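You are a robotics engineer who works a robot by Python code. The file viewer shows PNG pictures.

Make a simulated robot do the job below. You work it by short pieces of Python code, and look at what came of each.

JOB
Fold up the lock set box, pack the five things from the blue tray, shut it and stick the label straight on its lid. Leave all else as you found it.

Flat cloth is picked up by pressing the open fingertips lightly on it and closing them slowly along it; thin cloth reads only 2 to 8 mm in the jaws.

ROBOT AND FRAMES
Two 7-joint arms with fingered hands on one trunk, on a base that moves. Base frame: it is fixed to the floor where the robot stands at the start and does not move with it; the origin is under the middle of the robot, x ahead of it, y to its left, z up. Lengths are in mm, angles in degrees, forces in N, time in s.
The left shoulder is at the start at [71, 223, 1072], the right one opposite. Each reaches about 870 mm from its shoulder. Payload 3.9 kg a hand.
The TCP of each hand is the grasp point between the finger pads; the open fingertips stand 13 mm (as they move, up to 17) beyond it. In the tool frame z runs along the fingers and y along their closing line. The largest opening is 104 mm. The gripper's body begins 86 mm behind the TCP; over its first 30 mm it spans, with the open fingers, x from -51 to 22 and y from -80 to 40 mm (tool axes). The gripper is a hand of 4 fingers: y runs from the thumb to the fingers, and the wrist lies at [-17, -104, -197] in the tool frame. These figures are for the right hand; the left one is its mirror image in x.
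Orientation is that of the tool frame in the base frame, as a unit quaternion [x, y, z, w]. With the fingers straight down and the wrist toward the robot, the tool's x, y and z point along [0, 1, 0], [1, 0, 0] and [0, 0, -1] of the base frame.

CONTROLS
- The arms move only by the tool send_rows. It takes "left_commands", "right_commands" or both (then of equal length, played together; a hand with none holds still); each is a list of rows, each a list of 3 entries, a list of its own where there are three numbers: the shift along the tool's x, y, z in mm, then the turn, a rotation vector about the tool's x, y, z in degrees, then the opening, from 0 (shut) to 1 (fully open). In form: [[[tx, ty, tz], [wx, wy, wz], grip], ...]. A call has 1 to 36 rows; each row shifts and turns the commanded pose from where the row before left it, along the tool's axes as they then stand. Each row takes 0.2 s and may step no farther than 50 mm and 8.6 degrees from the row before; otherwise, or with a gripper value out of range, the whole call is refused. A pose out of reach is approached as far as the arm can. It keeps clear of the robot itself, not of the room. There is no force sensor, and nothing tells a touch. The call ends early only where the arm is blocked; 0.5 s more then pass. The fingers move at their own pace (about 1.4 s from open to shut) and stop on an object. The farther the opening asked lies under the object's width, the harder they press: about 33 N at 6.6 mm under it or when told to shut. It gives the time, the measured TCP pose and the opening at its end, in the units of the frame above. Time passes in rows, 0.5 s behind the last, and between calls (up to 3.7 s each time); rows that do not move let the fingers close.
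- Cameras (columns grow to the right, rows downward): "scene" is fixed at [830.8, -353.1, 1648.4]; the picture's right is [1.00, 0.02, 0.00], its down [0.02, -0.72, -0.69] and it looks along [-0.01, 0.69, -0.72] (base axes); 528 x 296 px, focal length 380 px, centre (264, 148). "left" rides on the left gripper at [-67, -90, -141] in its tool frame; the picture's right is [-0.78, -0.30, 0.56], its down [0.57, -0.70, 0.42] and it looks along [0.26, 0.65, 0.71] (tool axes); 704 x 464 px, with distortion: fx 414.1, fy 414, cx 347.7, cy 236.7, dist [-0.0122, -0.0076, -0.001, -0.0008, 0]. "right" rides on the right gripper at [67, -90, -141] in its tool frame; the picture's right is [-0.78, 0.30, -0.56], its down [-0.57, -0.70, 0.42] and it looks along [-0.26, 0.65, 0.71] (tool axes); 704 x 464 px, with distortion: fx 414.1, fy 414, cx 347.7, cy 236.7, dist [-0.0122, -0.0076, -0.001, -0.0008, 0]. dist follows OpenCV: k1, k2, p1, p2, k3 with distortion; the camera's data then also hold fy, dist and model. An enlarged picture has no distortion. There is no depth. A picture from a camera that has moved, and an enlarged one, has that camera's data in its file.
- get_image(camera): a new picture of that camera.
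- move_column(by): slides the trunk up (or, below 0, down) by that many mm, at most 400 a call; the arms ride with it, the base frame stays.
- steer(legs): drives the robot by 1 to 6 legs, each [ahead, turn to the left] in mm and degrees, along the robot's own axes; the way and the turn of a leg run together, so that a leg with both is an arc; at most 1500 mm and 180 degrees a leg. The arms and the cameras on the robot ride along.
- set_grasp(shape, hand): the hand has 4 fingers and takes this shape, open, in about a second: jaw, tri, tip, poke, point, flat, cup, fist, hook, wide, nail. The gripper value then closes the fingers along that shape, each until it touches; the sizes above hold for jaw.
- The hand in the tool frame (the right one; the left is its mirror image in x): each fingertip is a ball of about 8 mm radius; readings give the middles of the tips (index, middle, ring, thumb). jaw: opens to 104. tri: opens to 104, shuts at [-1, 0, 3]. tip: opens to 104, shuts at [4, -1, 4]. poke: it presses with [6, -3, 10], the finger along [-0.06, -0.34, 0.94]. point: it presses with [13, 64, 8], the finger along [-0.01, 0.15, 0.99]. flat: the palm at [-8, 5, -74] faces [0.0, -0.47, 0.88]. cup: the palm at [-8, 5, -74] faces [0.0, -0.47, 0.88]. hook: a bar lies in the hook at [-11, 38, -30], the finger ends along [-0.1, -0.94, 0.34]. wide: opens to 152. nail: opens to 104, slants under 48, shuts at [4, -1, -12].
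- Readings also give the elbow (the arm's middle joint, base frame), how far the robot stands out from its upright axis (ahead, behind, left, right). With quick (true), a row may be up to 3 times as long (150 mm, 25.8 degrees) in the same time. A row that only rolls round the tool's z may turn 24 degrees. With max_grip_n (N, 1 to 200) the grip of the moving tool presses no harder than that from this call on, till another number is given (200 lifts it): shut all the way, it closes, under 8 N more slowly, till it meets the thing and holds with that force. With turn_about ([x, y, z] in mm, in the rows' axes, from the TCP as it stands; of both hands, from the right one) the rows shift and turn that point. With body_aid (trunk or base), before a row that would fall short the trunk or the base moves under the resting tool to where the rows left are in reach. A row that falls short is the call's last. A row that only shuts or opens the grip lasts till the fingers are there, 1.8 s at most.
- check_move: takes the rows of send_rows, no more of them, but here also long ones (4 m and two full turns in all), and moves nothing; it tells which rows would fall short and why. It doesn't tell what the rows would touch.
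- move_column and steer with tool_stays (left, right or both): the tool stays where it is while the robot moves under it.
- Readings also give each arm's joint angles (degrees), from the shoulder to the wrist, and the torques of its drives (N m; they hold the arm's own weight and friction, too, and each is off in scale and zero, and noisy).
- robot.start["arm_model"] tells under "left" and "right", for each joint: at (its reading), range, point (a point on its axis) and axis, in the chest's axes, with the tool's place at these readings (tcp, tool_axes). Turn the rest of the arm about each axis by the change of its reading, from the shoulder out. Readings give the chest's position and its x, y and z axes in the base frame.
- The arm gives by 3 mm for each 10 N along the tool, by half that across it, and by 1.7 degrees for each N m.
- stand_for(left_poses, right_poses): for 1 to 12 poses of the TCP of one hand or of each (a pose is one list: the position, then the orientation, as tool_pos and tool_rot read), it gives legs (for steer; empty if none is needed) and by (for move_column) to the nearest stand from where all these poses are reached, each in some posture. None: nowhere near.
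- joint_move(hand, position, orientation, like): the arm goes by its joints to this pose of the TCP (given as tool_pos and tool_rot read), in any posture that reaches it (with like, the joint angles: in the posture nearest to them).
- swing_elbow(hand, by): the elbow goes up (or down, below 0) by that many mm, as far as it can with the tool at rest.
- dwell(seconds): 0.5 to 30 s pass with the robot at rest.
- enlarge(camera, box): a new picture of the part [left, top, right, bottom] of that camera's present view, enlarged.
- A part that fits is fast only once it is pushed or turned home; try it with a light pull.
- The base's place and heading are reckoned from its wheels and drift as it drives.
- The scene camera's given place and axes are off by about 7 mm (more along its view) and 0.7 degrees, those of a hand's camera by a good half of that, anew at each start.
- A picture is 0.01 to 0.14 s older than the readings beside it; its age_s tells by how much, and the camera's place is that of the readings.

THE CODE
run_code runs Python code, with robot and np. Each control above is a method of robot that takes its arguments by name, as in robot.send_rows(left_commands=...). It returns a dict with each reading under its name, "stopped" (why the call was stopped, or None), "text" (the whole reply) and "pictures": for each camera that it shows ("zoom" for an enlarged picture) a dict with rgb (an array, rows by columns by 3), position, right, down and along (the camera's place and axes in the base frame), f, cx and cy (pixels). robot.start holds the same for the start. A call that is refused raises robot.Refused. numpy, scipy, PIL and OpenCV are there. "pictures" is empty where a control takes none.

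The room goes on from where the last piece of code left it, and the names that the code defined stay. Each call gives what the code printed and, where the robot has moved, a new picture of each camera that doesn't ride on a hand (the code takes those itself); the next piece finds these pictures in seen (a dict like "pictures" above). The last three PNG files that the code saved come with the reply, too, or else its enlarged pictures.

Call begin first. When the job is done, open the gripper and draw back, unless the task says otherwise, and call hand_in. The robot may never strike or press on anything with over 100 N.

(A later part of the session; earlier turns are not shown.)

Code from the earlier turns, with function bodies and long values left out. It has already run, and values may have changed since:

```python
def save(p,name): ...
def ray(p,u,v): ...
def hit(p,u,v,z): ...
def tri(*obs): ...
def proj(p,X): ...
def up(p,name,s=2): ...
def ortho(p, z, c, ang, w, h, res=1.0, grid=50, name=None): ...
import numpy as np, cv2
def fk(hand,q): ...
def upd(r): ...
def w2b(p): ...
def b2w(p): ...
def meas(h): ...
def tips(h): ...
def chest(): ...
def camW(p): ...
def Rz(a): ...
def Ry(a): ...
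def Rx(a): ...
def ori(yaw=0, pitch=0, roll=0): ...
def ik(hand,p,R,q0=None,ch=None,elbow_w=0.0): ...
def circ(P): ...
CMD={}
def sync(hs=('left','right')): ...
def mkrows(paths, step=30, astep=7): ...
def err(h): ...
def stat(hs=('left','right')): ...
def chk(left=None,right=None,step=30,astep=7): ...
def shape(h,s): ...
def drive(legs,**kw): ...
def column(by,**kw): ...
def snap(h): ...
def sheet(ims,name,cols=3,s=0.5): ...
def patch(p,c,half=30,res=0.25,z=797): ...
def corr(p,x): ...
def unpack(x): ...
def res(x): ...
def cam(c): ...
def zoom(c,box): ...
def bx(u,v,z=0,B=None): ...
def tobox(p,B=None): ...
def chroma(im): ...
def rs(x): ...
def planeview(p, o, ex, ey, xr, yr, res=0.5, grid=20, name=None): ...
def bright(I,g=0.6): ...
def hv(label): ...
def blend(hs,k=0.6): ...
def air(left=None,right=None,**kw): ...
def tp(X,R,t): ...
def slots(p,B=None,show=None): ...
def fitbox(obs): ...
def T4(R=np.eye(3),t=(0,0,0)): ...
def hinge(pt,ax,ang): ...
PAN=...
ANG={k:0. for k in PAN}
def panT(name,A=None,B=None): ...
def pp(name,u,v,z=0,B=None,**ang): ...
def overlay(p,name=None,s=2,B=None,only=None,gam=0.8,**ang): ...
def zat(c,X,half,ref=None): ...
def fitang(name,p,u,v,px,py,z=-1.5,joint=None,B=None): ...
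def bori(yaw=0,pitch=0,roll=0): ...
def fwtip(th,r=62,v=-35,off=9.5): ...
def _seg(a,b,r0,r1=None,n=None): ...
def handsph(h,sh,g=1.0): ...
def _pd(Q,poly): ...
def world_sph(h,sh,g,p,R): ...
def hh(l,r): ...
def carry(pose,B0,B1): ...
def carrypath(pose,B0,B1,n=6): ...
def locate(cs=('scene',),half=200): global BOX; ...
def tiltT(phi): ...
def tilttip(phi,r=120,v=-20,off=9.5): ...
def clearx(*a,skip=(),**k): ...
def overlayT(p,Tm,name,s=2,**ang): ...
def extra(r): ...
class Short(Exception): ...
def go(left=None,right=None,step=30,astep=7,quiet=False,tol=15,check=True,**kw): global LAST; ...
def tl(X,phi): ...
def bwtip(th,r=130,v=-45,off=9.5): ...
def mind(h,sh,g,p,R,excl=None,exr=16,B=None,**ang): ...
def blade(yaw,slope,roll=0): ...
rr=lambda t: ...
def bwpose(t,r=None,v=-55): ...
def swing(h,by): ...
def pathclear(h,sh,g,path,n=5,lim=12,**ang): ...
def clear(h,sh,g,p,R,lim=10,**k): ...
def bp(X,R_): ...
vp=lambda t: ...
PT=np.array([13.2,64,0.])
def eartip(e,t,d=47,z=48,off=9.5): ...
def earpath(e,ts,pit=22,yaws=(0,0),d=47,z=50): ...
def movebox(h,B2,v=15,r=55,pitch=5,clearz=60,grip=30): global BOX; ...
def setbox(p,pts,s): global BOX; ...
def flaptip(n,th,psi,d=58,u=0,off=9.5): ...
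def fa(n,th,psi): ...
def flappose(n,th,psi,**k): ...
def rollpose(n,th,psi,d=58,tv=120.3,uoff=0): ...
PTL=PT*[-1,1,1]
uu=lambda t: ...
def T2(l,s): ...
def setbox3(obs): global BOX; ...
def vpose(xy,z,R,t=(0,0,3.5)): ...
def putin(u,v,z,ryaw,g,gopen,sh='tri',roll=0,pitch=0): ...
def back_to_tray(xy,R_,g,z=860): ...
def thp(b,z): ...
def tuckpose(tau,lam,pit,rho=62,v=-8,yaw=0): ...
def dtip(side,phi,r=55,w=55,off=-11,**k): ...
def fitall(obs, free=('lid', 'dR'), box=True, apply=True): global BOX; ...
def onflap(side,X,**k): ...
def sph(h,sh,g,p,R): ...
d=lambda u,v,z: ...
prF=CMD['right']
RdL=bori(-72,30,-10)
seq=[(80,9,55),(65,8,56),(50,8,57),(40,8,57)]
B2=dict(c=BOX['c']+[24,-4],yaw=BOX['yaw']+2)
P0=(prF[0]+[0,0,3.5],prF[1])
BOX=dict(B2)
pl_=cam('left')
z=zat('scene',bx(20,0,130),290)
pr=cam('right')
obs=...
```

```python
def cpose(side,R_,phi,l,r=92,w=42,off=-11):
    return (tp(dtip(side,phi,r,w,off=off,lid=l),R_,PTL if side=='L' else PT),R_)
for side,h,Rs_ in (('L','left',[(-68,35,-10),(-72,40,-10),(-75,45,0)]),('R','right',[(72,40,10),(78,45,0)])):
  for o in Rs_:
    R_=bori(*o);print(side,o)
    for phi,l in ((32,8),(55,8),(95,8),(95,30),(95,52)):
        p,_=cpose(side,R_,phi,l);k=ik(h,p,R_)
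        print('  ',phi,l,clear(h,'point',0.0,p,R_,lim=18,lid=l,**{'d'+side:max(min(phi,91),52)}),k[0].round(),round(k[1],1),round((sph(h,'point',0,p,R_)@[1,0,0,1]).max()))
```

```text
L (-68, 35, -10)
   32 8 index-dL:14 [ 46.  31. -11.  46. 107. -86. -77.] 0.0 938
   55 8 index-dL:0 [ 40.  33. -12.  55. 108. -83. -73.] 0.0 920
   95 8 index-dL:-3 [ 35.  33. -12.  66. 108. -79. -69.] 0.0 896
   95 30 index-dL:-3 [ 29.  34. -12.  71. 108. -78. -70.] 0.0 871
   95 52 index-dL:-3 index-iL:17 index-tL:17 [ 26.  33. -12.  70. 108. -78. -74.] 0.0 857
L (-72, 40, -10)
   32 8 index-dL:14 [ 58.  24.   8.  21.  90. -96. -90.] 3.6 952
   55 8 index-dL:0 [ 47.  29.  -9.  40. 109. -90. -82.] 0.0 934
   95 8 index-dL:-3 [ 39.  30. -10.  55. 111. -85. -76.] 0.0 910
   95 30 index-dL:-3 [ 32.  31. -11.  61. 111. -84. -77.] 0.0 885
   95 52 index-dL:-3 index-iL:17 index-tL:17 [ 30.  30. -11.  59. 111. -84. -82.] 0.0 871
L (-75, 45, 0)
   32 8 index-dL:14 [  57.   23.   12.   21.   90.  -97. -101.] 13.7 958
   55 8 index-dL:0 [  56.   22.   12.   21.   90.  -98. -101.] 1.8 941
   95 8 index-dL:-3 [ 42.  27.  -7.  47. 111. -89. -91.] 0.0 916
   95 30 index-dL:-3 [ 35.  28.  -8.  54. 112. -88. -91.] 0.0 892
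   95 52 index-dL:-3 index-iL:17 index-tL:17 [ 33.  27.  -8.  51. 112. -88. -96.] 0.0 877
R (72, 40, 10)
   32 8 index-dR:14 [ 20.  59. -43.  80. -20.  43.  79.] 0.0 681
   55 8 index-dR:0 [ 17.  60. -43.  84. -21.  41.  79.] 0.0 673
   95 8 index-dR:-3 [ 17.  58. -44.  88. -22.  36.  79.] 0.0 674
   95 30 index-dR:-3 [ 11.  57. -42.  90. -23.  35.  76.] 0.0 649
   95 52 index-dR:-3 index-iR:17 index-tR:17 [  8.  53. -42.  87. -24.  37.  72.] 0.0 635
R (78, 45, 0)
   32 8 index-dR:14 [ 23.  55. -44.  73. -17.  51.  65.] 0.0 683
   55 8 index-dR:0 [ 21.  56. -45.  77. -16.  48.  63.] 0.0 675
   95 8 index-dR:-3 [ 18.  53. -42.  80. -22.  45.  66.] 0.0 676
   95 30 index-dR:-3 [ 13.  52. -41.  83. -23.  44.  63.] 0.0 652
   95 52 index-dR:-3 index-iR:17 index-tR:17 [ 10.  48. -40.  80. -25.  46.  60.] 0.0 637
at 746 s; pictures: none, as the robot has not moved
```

```python
RcL=bori(-68,35,-10);RcR=bori(72,40,10)
sL=cpose('L',RcL,30,8);sR=cpose('R',RcR,30,8)
print(tobox(tips('left')[0]).round(),tobox(tips('right')[0]).round(),tobox(dtip('L',30,92,42)).round())
pL=[(tp(bx(-10,195,165),RcL,PTL),RcL,0.0),(tp(bx(32,175,172),RcL,PTL),RcL),sL]
pR=[(tp(bx(-10,-195,165),RcR,PT),RcR,0.0),(tp(bx(32,-175,172),RcR,PT),RcR),sR]
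print(pathclear('left','point',0,pL,lim=25),pathclear('right','point',0,pR,lim=25))
air(left=pL,right=pR)
print(tobox(tips('left')[0]).round(1),tobox(tips('right')[0]).round(1),tobox(dtip('L',30,92,42,lid=8)).round(1))
phs=(45,58,70,82,94)
go(left=[cpose('L',RcL,ph,8) for ph in phs],right=[cpose('R',RcR,ph,8) for ph in phs],step=6)
print(tobox(tips('left')[0]).round(1),tobox(tips('right')[0]).round(1),tobox(dtip('L',94,92,42,lid=8)).round(1))
pl_=cam('left');z=zat('scene',bx(20,0,130),290);pr=cam('right')
kw=dict(dL=90,dR=90,lid=9)
overlay(pl_,'a.png',2,**kw);overlay(z,'b.png',2,**kw);overlay(pr,'c.png',2,**kw)
```

```text
[-43. 194. 163.] [  -2. -170.  194.] [ 44. 138. 172.]
['ok', 'ok', 'index-dL:14'] ['ok', 'ok', 'index-dR:16']
L [ 822.  -193.9  937.8] err [-3.6  0.4 -0.9] [0.2 0.1 0.2] gap 96.2 q [ 47  31 -11  45 107 -86 -77] elb [ 548   58 1112]
R [ 643.5 -522.2  935.1] err [ 2.  -0.3  0.8] [-0.1  0.1 -0.1] gap 0.0 q [ 17  54 -35  78 -31  46  85] elb [ 175 -635 1085]
[ 40.1 137.9 170.4] [  45.1 -137.5  172.4] [ 43.6 138.1 172.2]
L [ 785.7 -210.1  936.6] err [ 3.  -0.6  1.5] [-0.2 -0.1  0.2] gap 0.0 q [ 36  33 -13  65 108 -79 -69] elb [ 514   92 1078]
R [ 634.3 -478.1  929.6] err [ 1.2 -0.9 -1.1] [ 0.2 -0.1 -0.2] gap 95.8 q [ 13  53 -36  85 -33  40  86] elb [ 162 -630 1076]
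[ 16.4 105.7 168.4] [  15.4 -105.9  166.9] [ 14.  103.5 168.6]
at 751 s; pictures: scene, a.png, b.png, c.png
```

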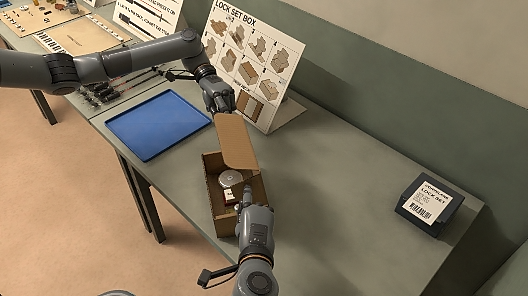

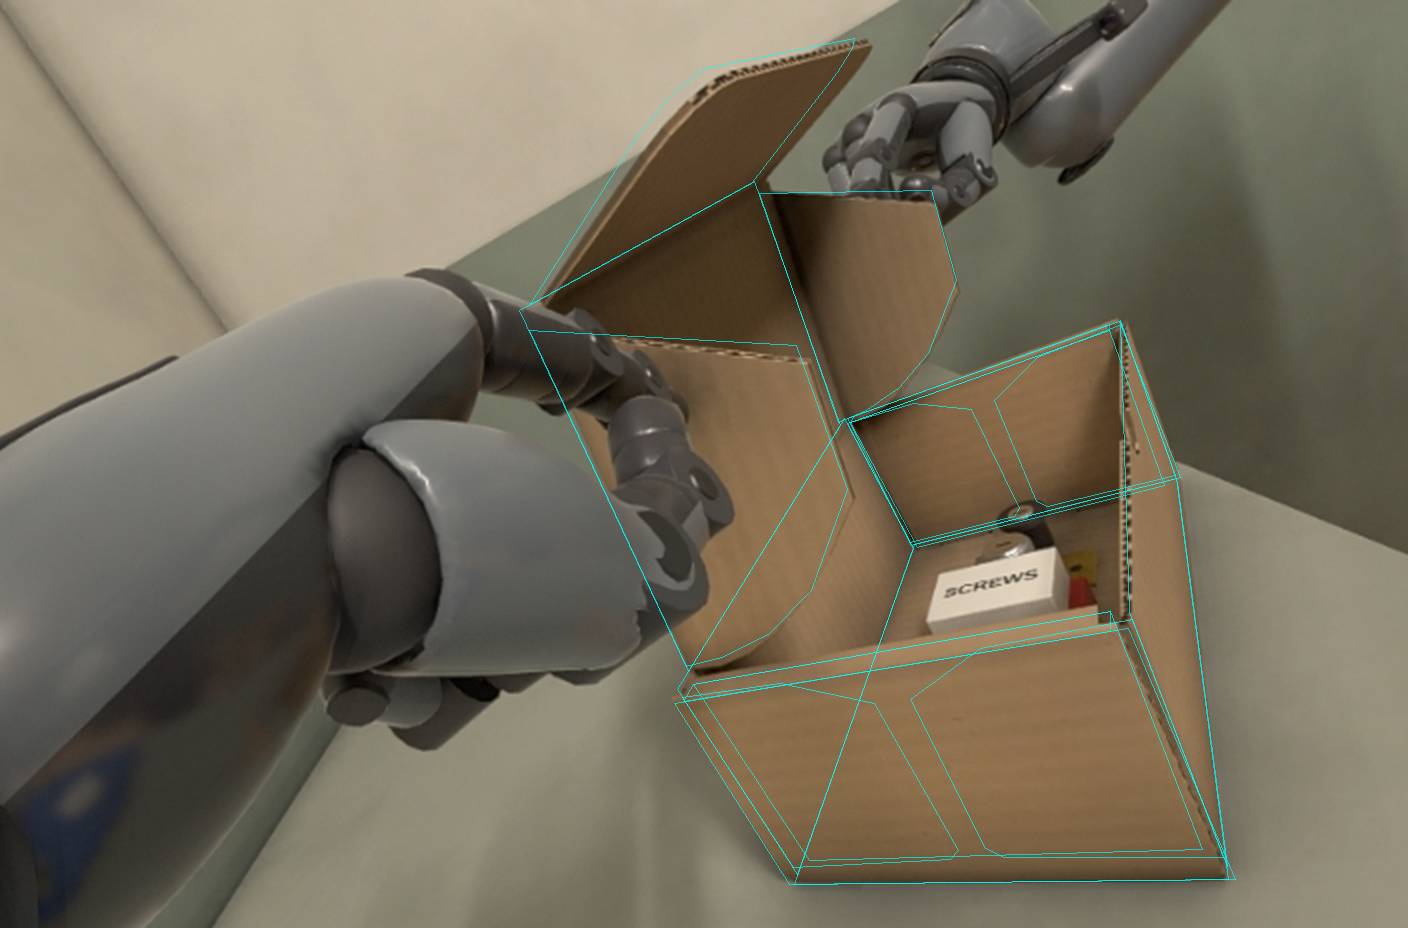

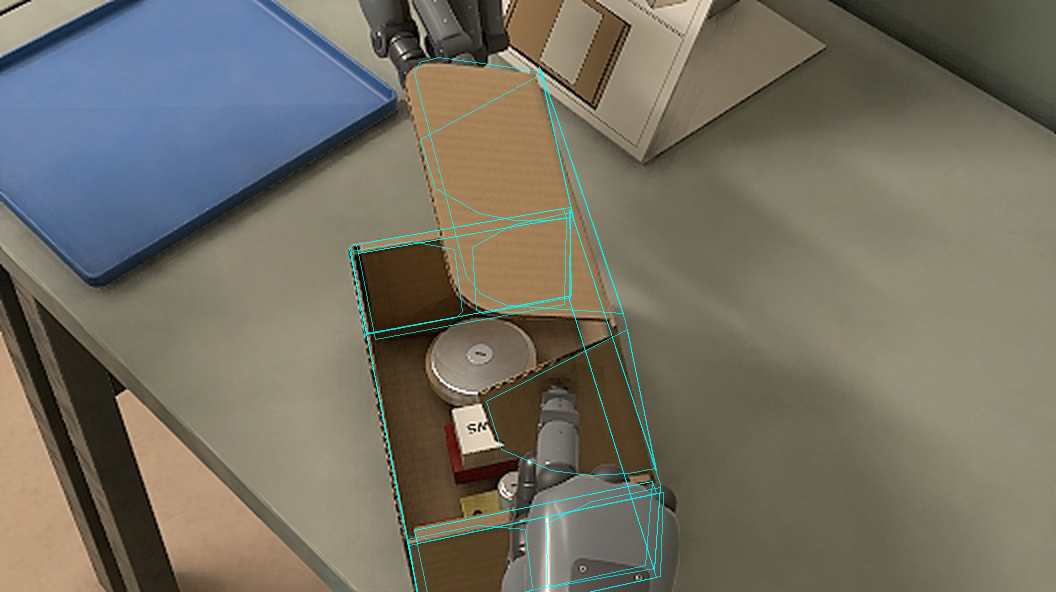

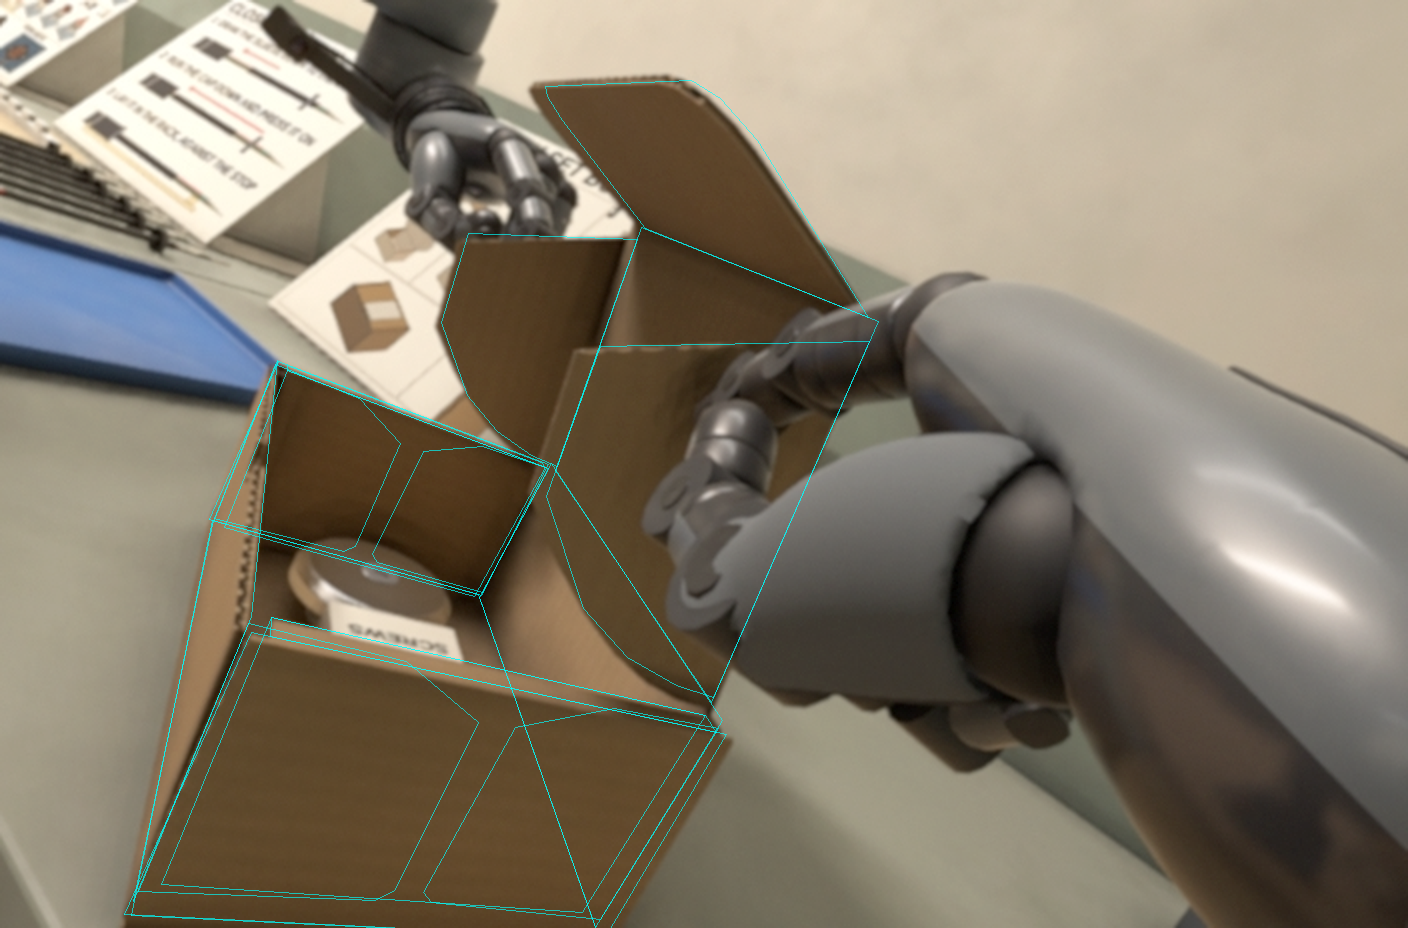

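```python
ls=(13,18,23,28)
go(left=[cpose('L',RcL,94,l) for l in ls],right=[cpose('R',RcR,94,l) for l in ls],step=6)
pl_=cam('left');z=zat('scene',bx(0,0,130),290);pr=cam('right')
kw=dict(dL=91,dR=92,lid=30)
overlay(pl_,'a.png',1.5,**kw);overlay(z,'b.png',2,**kw);overlay(pr,'c.png',1.5,**kw)
```

```text
L [ 762.  -196.6  912.1] err [ 2.  -0.2  0.5] [-0.1 -0.3  0.1] gap 96.0 q [ 30  34 -12  70 108 -78 -70] elb [ 493  108 1057]
R [ 609.6 -464.9  907.1] err [-0.8 -0.8 -0.1] [-0.  -0.1 -0.1] gap 0.0 q [  9  52 -35  88 -33  39  82] elb [ 144 -624 1071]
at 753 s; pictures: scene, a.png, b.png, c.png
```

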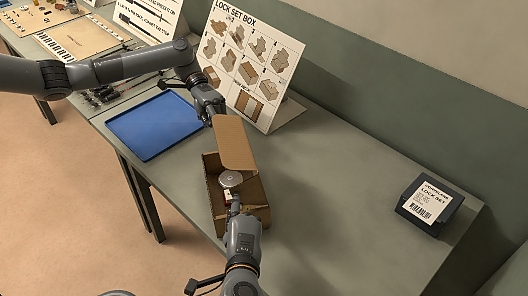

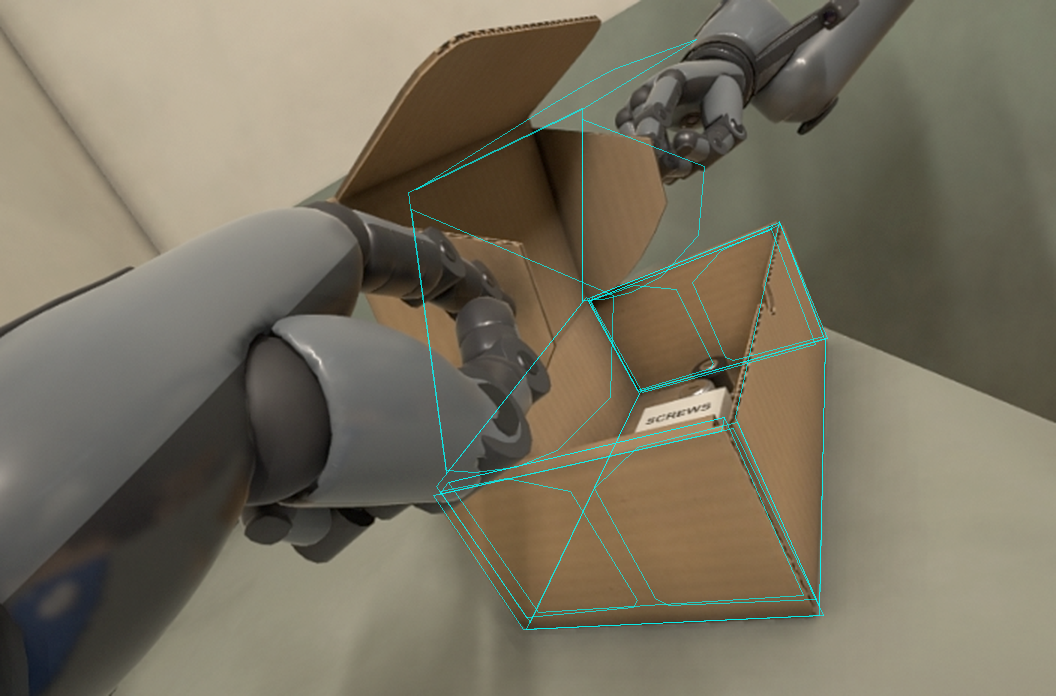

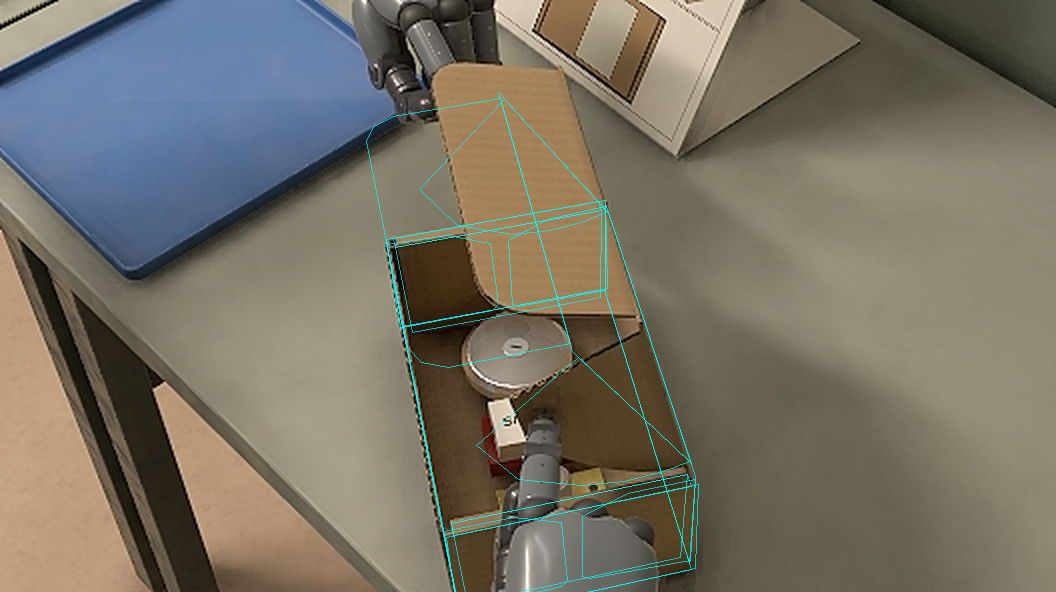

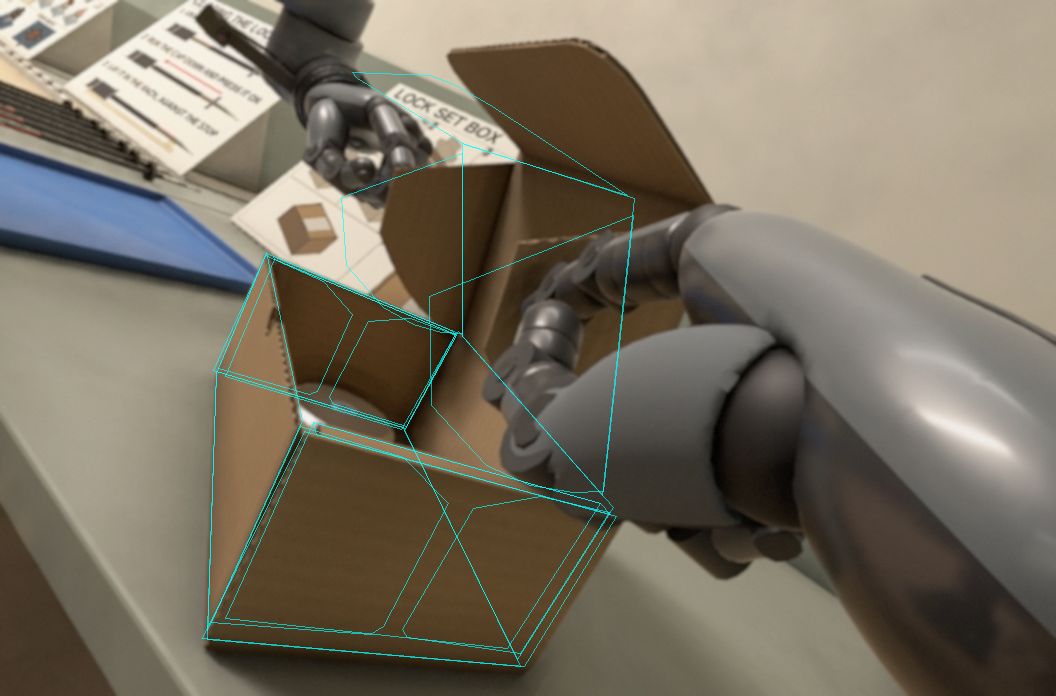

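```python
a=zat('left',bx(55,-100,88),45);b=zat('right',bx(55,100,88),45);c=zat('scene',bx(45,-100,88),60)
save(a,'a.png');save(b,'b.png');save(c,'c.png')
print(tobox(tips('left')[0]).round(1),tobox(tips('right')[0]).round(1))
```

```text
[-11.  106.3 144. ] [ -12.9 -104.7  144.5]
at 753 s; pictures: a.png, b.png, c.png
```

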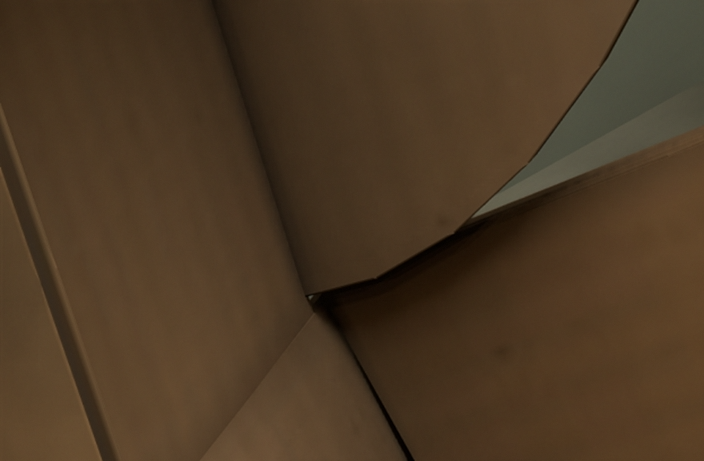

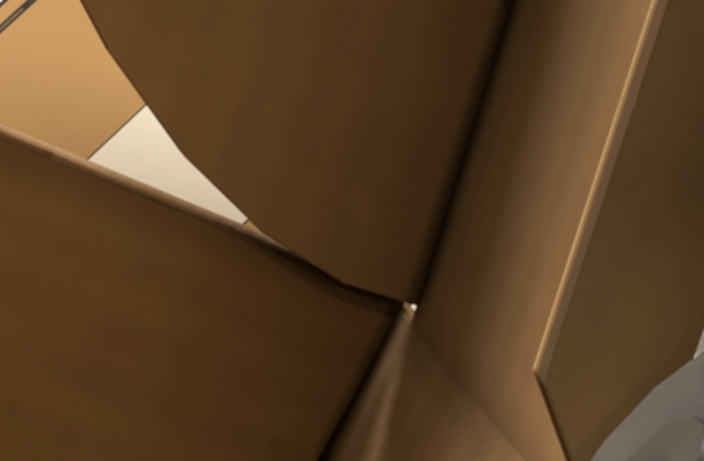

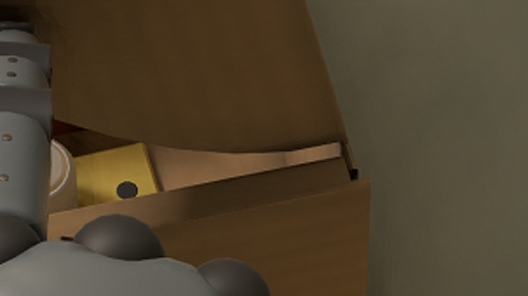

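```python
go(left=[cpose('L',RcL,93,13,r=82,w=52)],right=[cpose('R',RcR,93,13,r=82,w=52)],step=8,quiet=True)
phs=((80,12),(65,11),(50,10),(38,10))
go(left=[cpose('L',RcL,ph,l,r=82,w=52,off=-13) for ph,l in phs],right=[cpose('R',RcR,ph,l,r=82,w=52,off=-13) for ph,l in phs],step=8,quiet=True)
air(left=[(tp(bx(-15,200,175),RcL,PTL),RcL)],right=[(tp(bx(-15,-200,175),RcR,PT),RcR)])
pl_=cam('left');z=zat('scene',bx(0,0,130),290);pr=cam('right')
kw=dict(dL=57,dR=59,lid=11)
overlay(pl_,'a.png',1.5,**kw);overlay(z,'b.png',2,**kw);overlay(pr,'c.png',1.5,**kw)
for g in (0.3,0.5,0.7,1.0):
    S=world_sph('right','jaw',g,np.zeros(3),np.eye(3))
    print(g,{k:np.round(v[:3]).astype(int).tolist() for k,v in S.items()},{k:len(v) for k,v in S.items()})
```

```text
L [ 810.8 -109.4  940.9] err [ 5.   2.1 -0.6] [-0.1 -0.3  0.1] gap 96.0 q [ 38  39  -7  53 110 -91 -77] elb [ 524  115 1099]
R [ 559.3 -545.   938.2] err [-0.6  1.3  1.1] [-0.1  0.  -0.1] gap 96.0 q [  0  62 -25  89 -28  48  82] elb [  97 -644 1101]
0.3 {'palm': [[1, -48, -120, 15], [2, -42, -117, 15], [2, -35, -113, 14]], 'flange': [[-17, -62, -141, 35], [-17, -66, -147, 35], [-17, -71, -153, 35]], 'wrist': [[-17, -104, -197, 52]], 'cam': [[70, -97, -149, 22], [10, -85, -160, 7], [18, -86, -159, 7]], 'index': [[11, 32, -78, 10], [11, 33, -70, 10], [11, 35, -62, 10]], 'middle': [[-11, 32, -78, 10], [-11, 34, -71, 10], [-11, 36, -64, 10]], 'ring': [[-33, 32, -82, 10], [-33, 33, -74, 10], [-33, 35, -66, 10]], 'thumb': [[8, -28, -97, 13], [7, -30, -89, 14], [7, -32, -81, 14]]} {'palm': 39, 'flange': 5, 'wrist': 1, 'cam': 10, 'index': 13, 'middle': 15, 'ring': 13, 'thumb': 17}
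0.5 {'palm': [[1, -48, -120, 15], [2, -42, -117, 15], [2, -35, -113, 14]], 'flange': [[-17, -62, -141, 35], [-17, -66, -147, 35], [-17, -71, -153, 35]], 'wrist': [[-17, -104, -197, 52]], 'cam': [[70, -97, -149, 22], [10, -85, -160, 7], [18, -86, -159, 7]], 'index': [[11, 32, -78, 10], [11, 34, -70, 10], [11, 37, -63, 10]], 'middle': [[-11, 32, -78, 10], [-11, 35, -71, 10], [-11, 38, -65, 10]], 'ring': [[-33, 32, -82, 10], [-33, 34, -74, 10], [-33, 37, -66, 10]], 'thumb': [[8, -28, -97, 13], [7, -31, -89, 14], [7, -33, -81, 14]]} {'palm': 39, 'flange': 5, 'wrist': 1, 'cam': 10, 'index': 13, 'middle': 15, 'ring': 13, 'thumb': 16}
0.7 {'palm': [[1, -48, -120, 15], [2, -42, -117, 15], [2, -35, -113, 14]], 'flange': [[-17, -62, -141, 35], [-17, -66, -147, 35], [-17, -71, -153, 35]], 'wrist': [[-17, -104, -197, 52]], 'cam': [[70, -97, -149, 22], [10, -85, -160, 7], [18, -86, -159, 7]], 'index': [[11, 32, -78, 10], [11, 35, -70, 10], [11, 37, -63, 10]], 'middle': [[-11, 32, -78, 10], [-11, 35, -71, 10], [-11, 39, -65, 10]], 'ring': [[-33, 32, -82, 10], [-33, 35, -74, 10], [-33, 37, -66, 10]], 'thumb': [[8, -28, -97, 13], [7, -31, -89, 14], [7, -33, -81, 14]]} {'palm': 39, 'flange': 5, 'wrist': 1, 'cam': 10, 'index': 13, 'middle': 14, 'ring': 13, 'thumb': 16}
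1.0 {'palm': [[1, -48, -120, 15], [2, -42, -117, 15], [2, -35, -113, 14]], 'flange': [[-17, -62, -141, 35], [-17, -66, -147, 35], [-17, -71, -153, 35]], 'wrist': [[-17, -104, -197, 52]], 'cam': [[70, -97, -149, 22], [10, -85, -160, 7], [18, -86, -159, 7]], 'index': [[11, 32, -78, 10], [11, 35, -70, 10], [11, 38, -63, 10]], 'middle': [[-11, 32, -78, 10], [-11, 36, -72, 10], [-11, 39, -65, 10]], 'ring': [[-33, 32, -82, 10], [-33, 35, -74, 10], [-33, 38, -66, 10]], 'thumb': [[8, -28, -97, 13], [7, -30, -89, 14], [7, -33, -81, 14]]} {'palm': 39, 'flange': 5, 'wrist': 1, 'cam': 10, 'index': 14, 'middle': 15, 'ring': 14, 'thumb': 17}
at 757 s; pictures: scene, a.png, b.png, c.png
```

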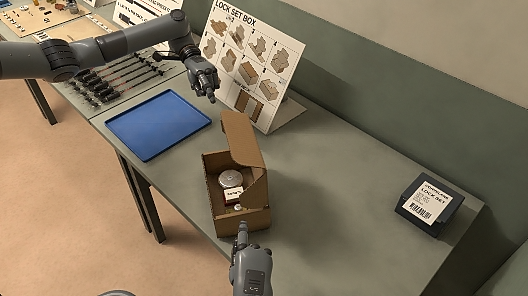

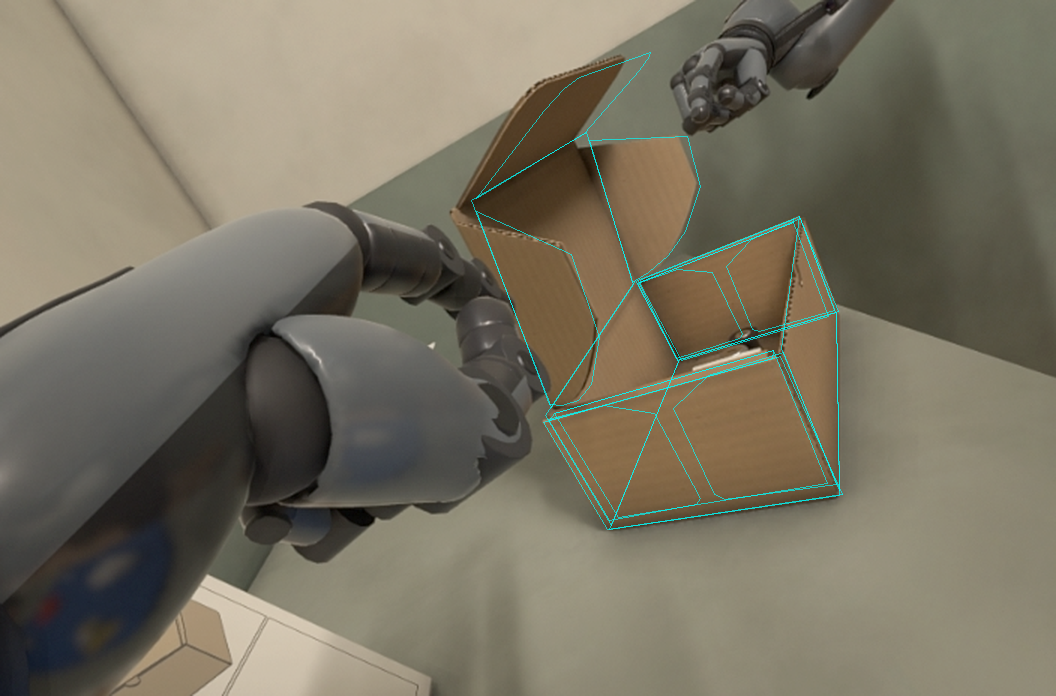

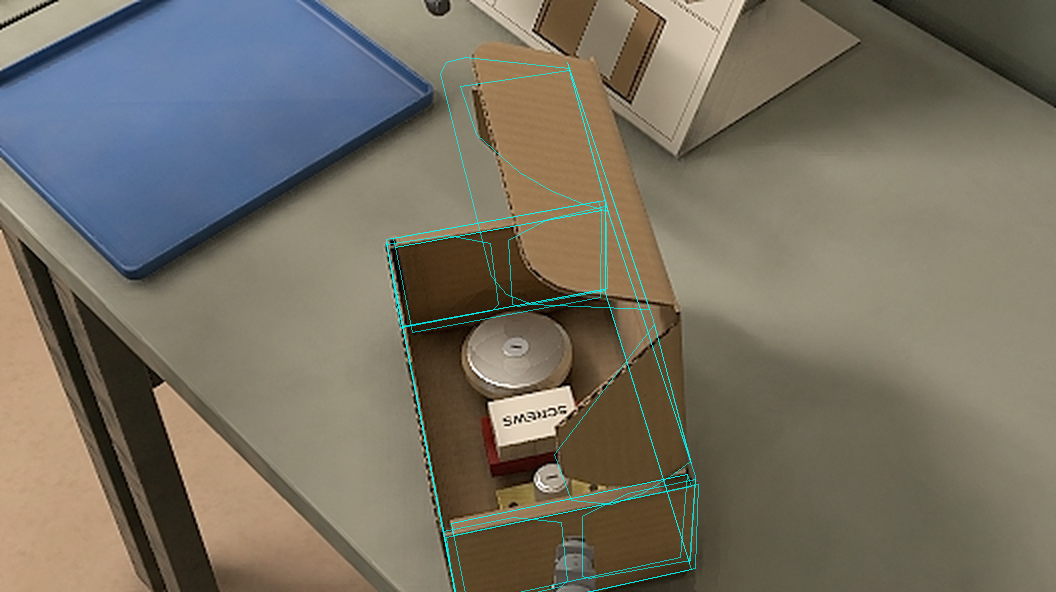

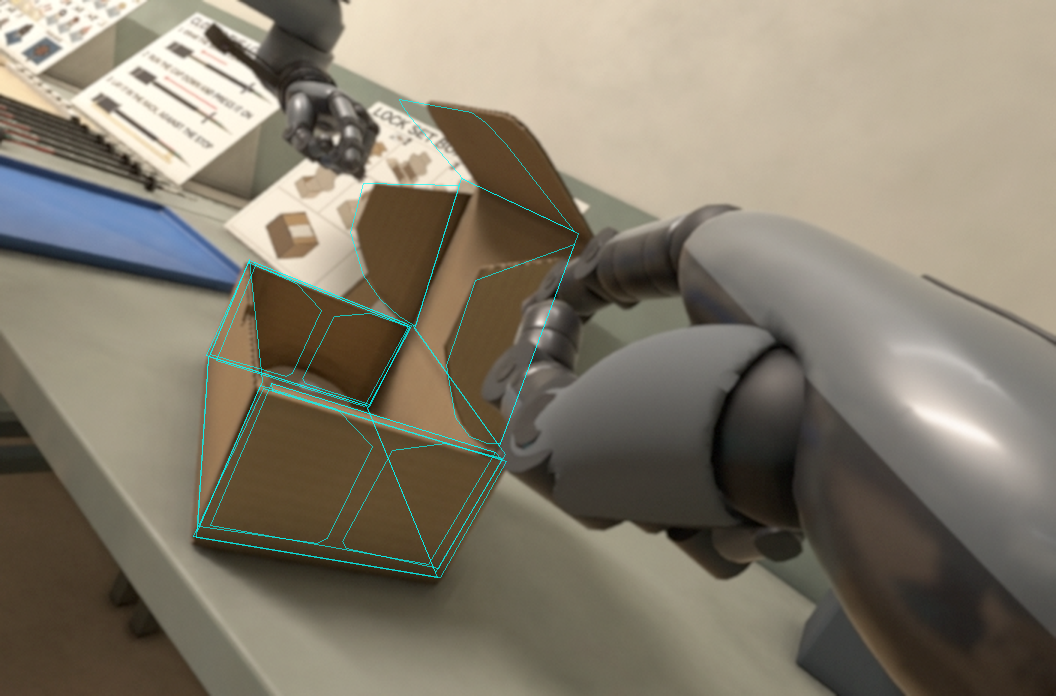

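```python
ANG.update(lid=5,dR=64,dL=58)
def pframe(n,**k):
    o=pp(n,0,0,-1.5,**k);return o,np.array([pp(n,1,0,-1.5,**k)-o,pp(n,0,1,-1.5,**k)-o,pp(n,0,0,-0.5,**k)-o])
def pdist(S,n,fr):
    o,A=fr;Q=(S[:,:3]-o)@A.T;poly=np.array(PAN[n][3],float);P=Q[:,:2]
    a=poly;b=np.roll(poly,-1,0);e=b-a
    t=np.clip(((P[:,None]-a)*e).sum(2)/(e*e).sum(1),0,1);dd=np.linalg.norm(P[:,None]-(a+t[...,None]*e),axis=2).min(1)
    cr=e[:,0]*(P[:,None,1]-a[:,1])-e[:,1]*(P[:,None,0]-a[:,0]);ins=(cr>=0).all(1)|(cr<=0).all(1)
    dd[ins]=0
    return np.hypot(dd,Q[:,2])-1.5-S[:,3],Q
_HS={}
def hs(h,sh,g):
    k=(h,sh,round(g,3))
    if k not in _HS: _HS[k]=world_sph(h,sh,g,np.zeros(3),np.eye(3))
    return _HS[k]
def place(S,p,R): return np.c_[S[:,:3]@R.T+p,S[:,3]]
for g in (0.3,0.5,0.7,1.0): print(g,{k:hs('right','jaw',g)[k][-1].round(1).tolist() for k in ('index','middle','ring','thumb')})
print(hs('right','jaw',0.5)['index'].round(),hs('right','jaw',0.5)['thumb'].round())
def jawcap(h,o,g,lam,phi=92,r=85,fr=None,w=None):
    side='L' if h=='left' else 'R';R_=bori(*o);H=hs(h,'jaw',g);k={'lid':lam,'d'+side:phi}
    fr=fr or {n:pframe(n,**k) for n in ('lid','tuck','d'+side,'t'+side)}
    F=np.vstack([H[f] for f in ('index','middle','ring')])
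    def pose(w): return tp(dtip(side,phi,r,w,off=-11,lid=lam),R_,H['thumb'][-1,:3])
    if w is None:
        for w in np.arange(5,70,1.0):
            S=place(F,pose(w),R_)
            if min(pdist(S,'lid',fr['lid'])[0].min(),pdist(S,'tuck',fr['tuck'])[0].min())<=0: break
    p=pose(w);out={}
    for part,S in H.items():
        S=place(S,p,R_)
        for n in fr:
            dd,Q=pdist(S,n,fr[n]);i=dd.argmin();out[part+'-'+n]=(dd[i],Q[i],len(dd)-1-i)
    return p,R_,w,out
for o in ((45,30,0),(45,45,0),(55,45,0),(55,45,-15),(55,45,15),(45,55,0),(35,45,0),(60,55,15)):
  for g in (0.5,0.7):
    s=[]
    for lam in (10,30,50):
        p,R_,w,out=jawcap('right',o,g,lam,r=75)
        s.append(f"[w{w:.0f} "+' '.join(f"{k}:{v[0]:.0f}"+(f"@{v[1][0]-150:.0f},{v[1][1]:.0f}#{v[2]}" if k.endswith('lid') and v[0]<1 else '') for k,v in out.items() if v[0]<8)+']')
    print(o,g,*s)
```

```text
0.3 {'index': [8.5, 23.6, 4.0, 8.0], 'middle': [-11.0, 23.6, 4.0, 8.0], 'ring': [-31.5, 23.6, 0.5, 8.0], 'thumb': [0.0, -24.1, 2.0, 8.0]}
0.5 {'index': [9.5, 34.0, 4.0, 8.0], 'middle': [-11.0, 34.0, 4.0, 8.0], 'ring': [-32.5, 34.0, 0.5, 8.0], 'thumb': [0.0, -34.5, 2.0, 8.0]}
0.7 {'index': [10.5, 44.4, 4.0, 8.0], 'middle': [-11.0, 44.4, 4.0, 8.0], 'ring': [-33.5, 44.4, 0.5, 8.0], 'thumb': [0.0, -44.9, 2.0, 8.0]}
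1.0 {'index': [12.0, 60.0, 4.0, 8.0], 'middle': [-11.0, 60.0, 4.0, 8.0], 'ring': [-35.0, 60.0, 0.5, 8.0], 'thumb': [0.0, -60.5, 2.0, 8.0]}
[[ 11.  32. -78.  10.]
 [ 11.  34. -70.  10.]
 [ 11.  37. -63.  10.]
 [ 11.  40. -55.  10.]
 [ 11.  42. -47.  10.]
 [ 11.  44. -40.  10.]
 [ 11.  47. -32.  10.]
 [ 11.  47. -32.  10.]
 [ 10.  46. -23.  10.]
 [ 10.  44. -15.   9.]
 [ 10.  43.  -6.   9.]
 [ 10.  43.  -6.   9.]
 [ 10.  34.   4.   8.]] [[  8. -28. -97.  13.]
 [  7. -31. -89.  14.]
 [  7. -33. -81.  14.]
 [  6. -36. -73.  15.]
 [  6. -36. -73.  15.]
 [  5. -39. -65.  14.]
 [  5. -41. -57.  12.]
 [  4. -44. -49.  11.]
 [  4. -44. -49.  11.]
 [  4. -44. -41.  11.]
 [  3. -44. -33.  10.]
 [  2. -43. -25.  10.]
 [  2. -43. -17.  10.]
 [  2. -43. -17.  10.]
 [  1. -39.  -8.   9.]
 [  0. -34.   2.   8.]]
(45, 30, 0) 0.5 [w31 index-lid:-0@101,-56#0 index-tuck:-0 thumb-dR:-0] [w38 index-lid:-1@86,-56#0 thumb-dR:-0] [w39 index-lid:-1@69,-56#0 thumb-dR:-0]
(45, 30, 0) 0.7 [w42 index-lid:-1@130,-47#3 index-tuck:-1 thumb-dR:-0] [w53 index-lid:-0@89,-42#0 index-tuck:4 thumb-dR:-0] [w55 index-lid:-1@67,-42#0 thumb-dR:-0 thumb-tR:-0]
(45, 45, 0) 0.5 [w26 index-lid:-0@117,-64#0 index-tuck:1 thumb-dR:-0] [w38 index-lid:-0@102,-63#0 index-tuck:4 thumb-dR:-0] [w45 index-lid:-1@84,-63#0 thumb-dR:-0 thumb-tR:8]
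(45, 45, 0) 0.7 [w38 index-lid:-0@130,-52#0 index-tuck:-0 thumb-dR:-0] [w54 index-lid:-1@129,-59#3 index-tuck:-1 thumb-dR:-0] [w62 index-lid:-0@87,-51#0 index-tuck:7 thumb-dR:-0 thumb-tR:-5]
(55, 45, 0) 0.5 [w19 index-lid:-1@118,-60#0 index-tuck:0 thumb-dR:-0] [w32 index-lid:-1@106,-59#0 index-tuck:5 thumb-dR:-0] [w40 index-lid:-1@90,-59#0 thumb-dR:-0]
(55, 45, 0) 0.7 [w29 index-lid:-0@132,-47#0 index-tuck:-0 thumb-dR:-0] [w45 index-lid:-0@115,-46#0 index-tuck:2 thumb-dR:-0] [w56 index-lid:-1@94,-46#0 thumb-dR:-0 thumb-tR:-1]
(55, 45, -15) 0.5 [w6 index-lid:-0@129,-52#2 index-tuck:-0 thumb-lid:2 thumb-dR:-0] [w21 index-lid:-0@107,-53#0 index-tuck:1 thumb-dR:-0] [w30 index-lid:-0@95,-52#0 thumb-dR:-0]
(55, 45, -15) 0.7 [w15 index-lid:-0@129,-38#0 index-tuck:-0 thumb-dR:-0] [w32 index-lid:-1@129,-40#2 index-tuck:-1 thumb-dR:-0] [w44 index-lid:-1@101,-37#0 index-tuck:5 thumb-dR:-0]
(55, 45, 15) 0.5 [w29 index-lid:-1@117,-66#0 index-tuck:3 thumb-dR:-0] [w41 index-lid:-0@102,-66#0 thumb-dR:-0] [w47 index-lid:-0@83,-66#0 middle-lid:6 thumb-dR:-0 thumb-tR:6]
(55, 45, 15) 0.7 [w42 index-lid:-1@130,-55#0 index-tuck:-1 thumb-dR:-0] [w57 index-lid:-0@109,-55#0 index-tuck:4 thumb-dR:-0] [w65 index-lid:-0@84,-55#0 middle-lid:7 thumb-dR:-0 thumb-tR:-8]
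(45, 55, 0) 0.5 [w21 index-lid:-0@126,-70#0 index-tuck:-0 thumb-dR:-0] [w37 index-lid:-1@112,-70#0 index-tuck:2 thumb-dR:-0] [w47 index-lid:-1@94,-69#0 thumb-dR:-0 thumb-tR:6]
(45, 55, 0) 0.7 [w46 index-lid:5 index-tuck:-0 middle-lid:5 middle-tuck:5 thumb-dR:-0] [w52 index-lid:-1@123,-60#0 index-tuck:0 thumb-dR:-0] [w65 index-lid:-1@100,-59#0 index-tuck:2 thumb-dR:-0 thumb-tR:-8]
(35, 45, 0) 0.5 [w33 index-lid:-1@116,-69#0 index-tuck:0 thumb-dR:-0] [w44 index-lid:-0@99,-69#0 index-tuck:3 thumb-dR:-0] [w49 index-lid:-0@79,-68#0 middle-lid:8 thumb-dR:-0 thumb-tR:4]
(35, 45, 0) 0.7 [w47 index-lid:-1@129,-59#0 index-tuck:-1 thumb-dR:-0] [w60 index-lid:-1@133,-68#4 index-tuck:-1 thumb-dR:-0] [w68 index-lid:-0@80,-58#0 index-tuck:4 middle-lid:8 thumb-dR:-0 thumb-tR:-9]
(60, 55, 15) 0.5 [w24 index-lid:-1@126,-73#0 index-tuck:-0 thumb-dR:-0] [w39 index-lid:-0@112,-72#0 index-tuck:7 thumb-dR:-0] [w49 index-lid:-1@93,-72#0 middle-lid:7 thumb-dR:-0 thumb-tR:4]
(60, 55, 15) 0.7 [w49 index-lid:4 index-tuck:-0 middle-lid:4 middle-tuck:4 thumb-dR:-0] [w55 index-lid:-0@122,-63#0 index-tuck:2 thumb-dR:-0] [w67 index-lid:-0@97,-63#0 middle-lid:8 thumb-dR:-0 thumb-tR:-9]
at 757 s; pictures: none, as the robot has not moved
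```

```python
def capR(h,lam,k=0.5):
    Bz=Rz(BOX['yaw']);return Bz@Ry(-(lam-10)*k)@Bz.T@bori(-45 if h=='left' else 45,32,0)
GC=0.52
def capP(h,lam,phi,w,r=78):
    side='L' if h=='left' else 'R';R_=capR(h,lam)
    return (tp(dtip(side,phi,r,w,off=-11,lid=lam),R_,hs(h,'jaw',GC)['thumb'][-1,:3]),R_,GC)
for h in ('left','right'):
    side='L' if h=='left' else 'R'
    for lam,phi,w in ((6,35,32),(6,60,32),(8,80,32),(10,95,32),(20,95,34),(30,95,36),(40,95,37),(52,95,38)):
        p,R_,g=capP(h,lam,phi,w);k=ik(h,p,R_)
        print(h,lam,phi,clear(h,'jaw',GC,p,R_,lim=14,lid=lam,**{'d'+side:min(92,max(phi,60))}),k[0].round(),round(k[1],1))
print(hh(('jaw',GC,*capP('left',30,95,36)[:2]),('jaw',GC,*capP('right',30,95,36)[:2])),hh(('jaw',GC,*capP('left',52,95,38)[:2]),('jaw',GC,*capP('right',52,95,38)[:2])))
print(tobox(CMD['left'][0]),tobox(capP('left',6,35,32)[0]))
print(clear('left','jaw',1,*CMD['left'],lim=30),clear('right','jaw',1,*CMD['right'],lim=30))
```

```text
left 6 35 thumb-dL:13 [ 31.  32. -19.  89.  80. -50. -39.] 0.0
left 6 60 thumb-dL:0 index-lid:8 index-tuck:8 [ 29.  33. -20.  93.  79. -49. -37.] 0.0
left 8 80 thumb-dL:0 index-lid:2 index-tuck:2 [ 27.  34. -21.  96.  78. -47. -36.] 0.0
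left 10 95 thumb-dL:-2 index-lid:-1 index-tuck:0 middle-lid:14 [ 26.  35. -23.  99.  77. -45. -35.] 0.0
left 20 95 thumb-dL:-2 index-lid:0 index-tuck:2 middle-lid:14 [ 20.  34. -21. 103.  77. -42. -41.] 0.0
left 30 95 thumb-dL:-2 index-lid:0 index-tuck:3 middle-lid:14 [ 15.  32. -18. 105.  79. -39. -49.] 0.0
left 40 95 thumb-dL:-2 index-lid:0 index-tuck:7 middle-lid:14 [ 11.  30. -17. 106.  83. -37. -59.] 0.0
left 52 95 thumb-dL:-2 index-lid:1 index-tuck:11 thumb-iL:12 thumb-tL:12 thumb-sL:13 middle-lid:14 [  6.  25. -13. 105.  89. -38. -75.] 0.0
right 6 35 thumb-dR:13 [  16.   37.  -13.   95. -117.   36.  157.] 0.0
right 6 60 thumb-dR:0 index-lid:8 index-tuck:8 [  11.   20.   -2.   98. -126.   47.  148.] 0.0
right 8 80 thumb-dR:0 index-lid:2 index-tuck:2 [  11.   27.   -8.  100. -125.   41.  154.] 0.0
right 10 95 thumb-dR:-2 index-lid:-1 index-tuck:0 middle-lid:14 [ 34.  63. -61. 109. -12. -19.  80.] 0.0
right 20 95 thumb-dR:-2 index-lid:0 index-tuck:2 middle-lid:14 [ 25.  59. -54. 110. -21. -20.  77.] 0.0
right 30 95 thumb-dR:-2 index-lid:0 index-tuck:3 middle-lid:14 [ 14.  52. -46. 110. -29. -18.  71.] 0.0
right 40 95 thumb-dR:-2 index-lid:0 index-tuck:7 middle-lid:14 [  6.  44. -40. 108. -41. -13.  69.] 0.0
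right 52 95 thumb-dR:-2 index-lid:1 index-tuck:11 thumb-iR:12 thumb-tR:12 thumb-sR:13 middle-lid:14 [ -4.  29. -30. 104. -54.  -2.  62.] 0.0
86 86
[-26.5 253.7 136.2] [ 71.4 108.1 179.1]
at 757 s; pictures: none, as the robot has not moved
```

```python
shape('left','jaw');shape('right','jaw')
def appr(h):
    sg=1 if h=='left' else -1;p,R_,g=capP(h,5,35,32)
    return [(CMD[h][0]+d(30,0,35),None,GC),(p+d(14,sg*100,10),R_),(p+d(12,sg*40,3),R_),(p,R_)]
pL,pR=appr('left'),appr('right')
print(pathclear('left','jaw',GC,pL,lim=25),pathclear('right','jaw',GC,pR,lim=25))
sq=((6,60,32),(8,80,32),(10,95,32),(20,95,34),(30,95,36),(40,95,37),(52,95,38))
print(chk(left=pL+[capP('left',*s) for s in sq],right=pR+[capP('right',*s) for s in sq]))
```

```text
['ok', 'ok', 'ok', 'thumb-dL:12 index-lid:19 index-tuck:19'] ['ok', 'ok', 'ok', 'thumb-dR:14 index-lid:19 index-tuck:19']
every row is in reach
left fingertips at the last pose, as now bent (base frame): [[735.0, 310.0, 970.0], [747.0, 329.0, 976.0], [755.0, 351.0, 984.0], [677.0, 377.0, 890.0]]
right fingertips at the last pose, as now bent (base frame): [[757.0, 239.0, 969.0], [776.0, 229.0, 975.0], [794.0, 215.0, 984.0], [742.0, 152.0, 889.0]]
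at 762 s; pictures: scene
```

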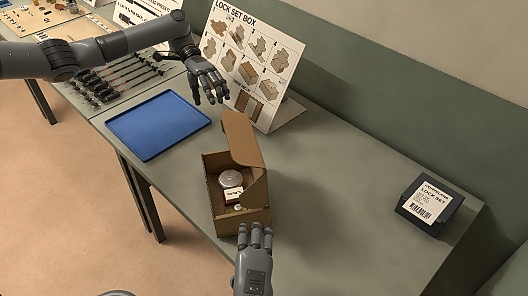

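```python
air(left=pL,right=pR)
print(tobox(tips('left')[3]).round(1),tobox(tips('right')[3]).round(1),tobox(dtip('L',35,78,32,lid=5)).round(1))
sq=((5,50,32),(6,65,32),(8,80,32),(10,95,32))
go(left=[capP('left',*s) for s in sq],right=[capP('right',*s) for s in sq],step=5)
print(tobox(tips('left')[3]).round(1),tobox(tips('right')[3]).round(1),tobox(dtip('L',95,78,32,lid=10)).round(1))
pl_=cam('left');z=zat('scene',bx(0,0,130),290);pr=cam('right')
kw=dict(dL=91,dR=91,lid=11)
overlay(pl_,'a.png',1.5,**kw);overlay(z,'b.png',2,**kw);overlay(pr,'c.png',1.5,**kw)
```

```text
L [ 820.7 -287.8  983. ] err [-1.5 -1.8 -1.1] [-0.1  0.1  0.1] gap 53.7 q [ 33  36 -23  89  84 -47 -38] elb [ 507  104 1067]
R [ 717.1 -473.8  983. ] err [ 2.7 -0.5 -1.1] [0.3 0.1 0.1] gap 54.0 q [ 54  71 -80  99 -41  -9 126] elb [ 240 -677 1215]
[ 50.3 126.2 157.2] [  54.  -127.7  157.4] [ 51.5 128.7 159.6]
L [ 784.5 -293.5  978.6] err [ 0.2 -0.5 -1.2] [ 0.2  0.3 -0. ] gap 54.9 q [ 27  36 -24  99  78 -43 -34] elb [ 480  119 1052]
R [ 699.2 -438.   978.8] err [-2.2 -1.  -1. ] [-0.1  0.2 -0.1] gap 54.6 q [ 56  71 -86 106 -39 -18 122] elb [ 249 -675 1215]
[ 22.8 103.1 151.9] [  21.6 -106.3  152.1] [ 23.  103.7 154.4]
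at 769 s; pictures: scene, a.png, b.png, c.png
```

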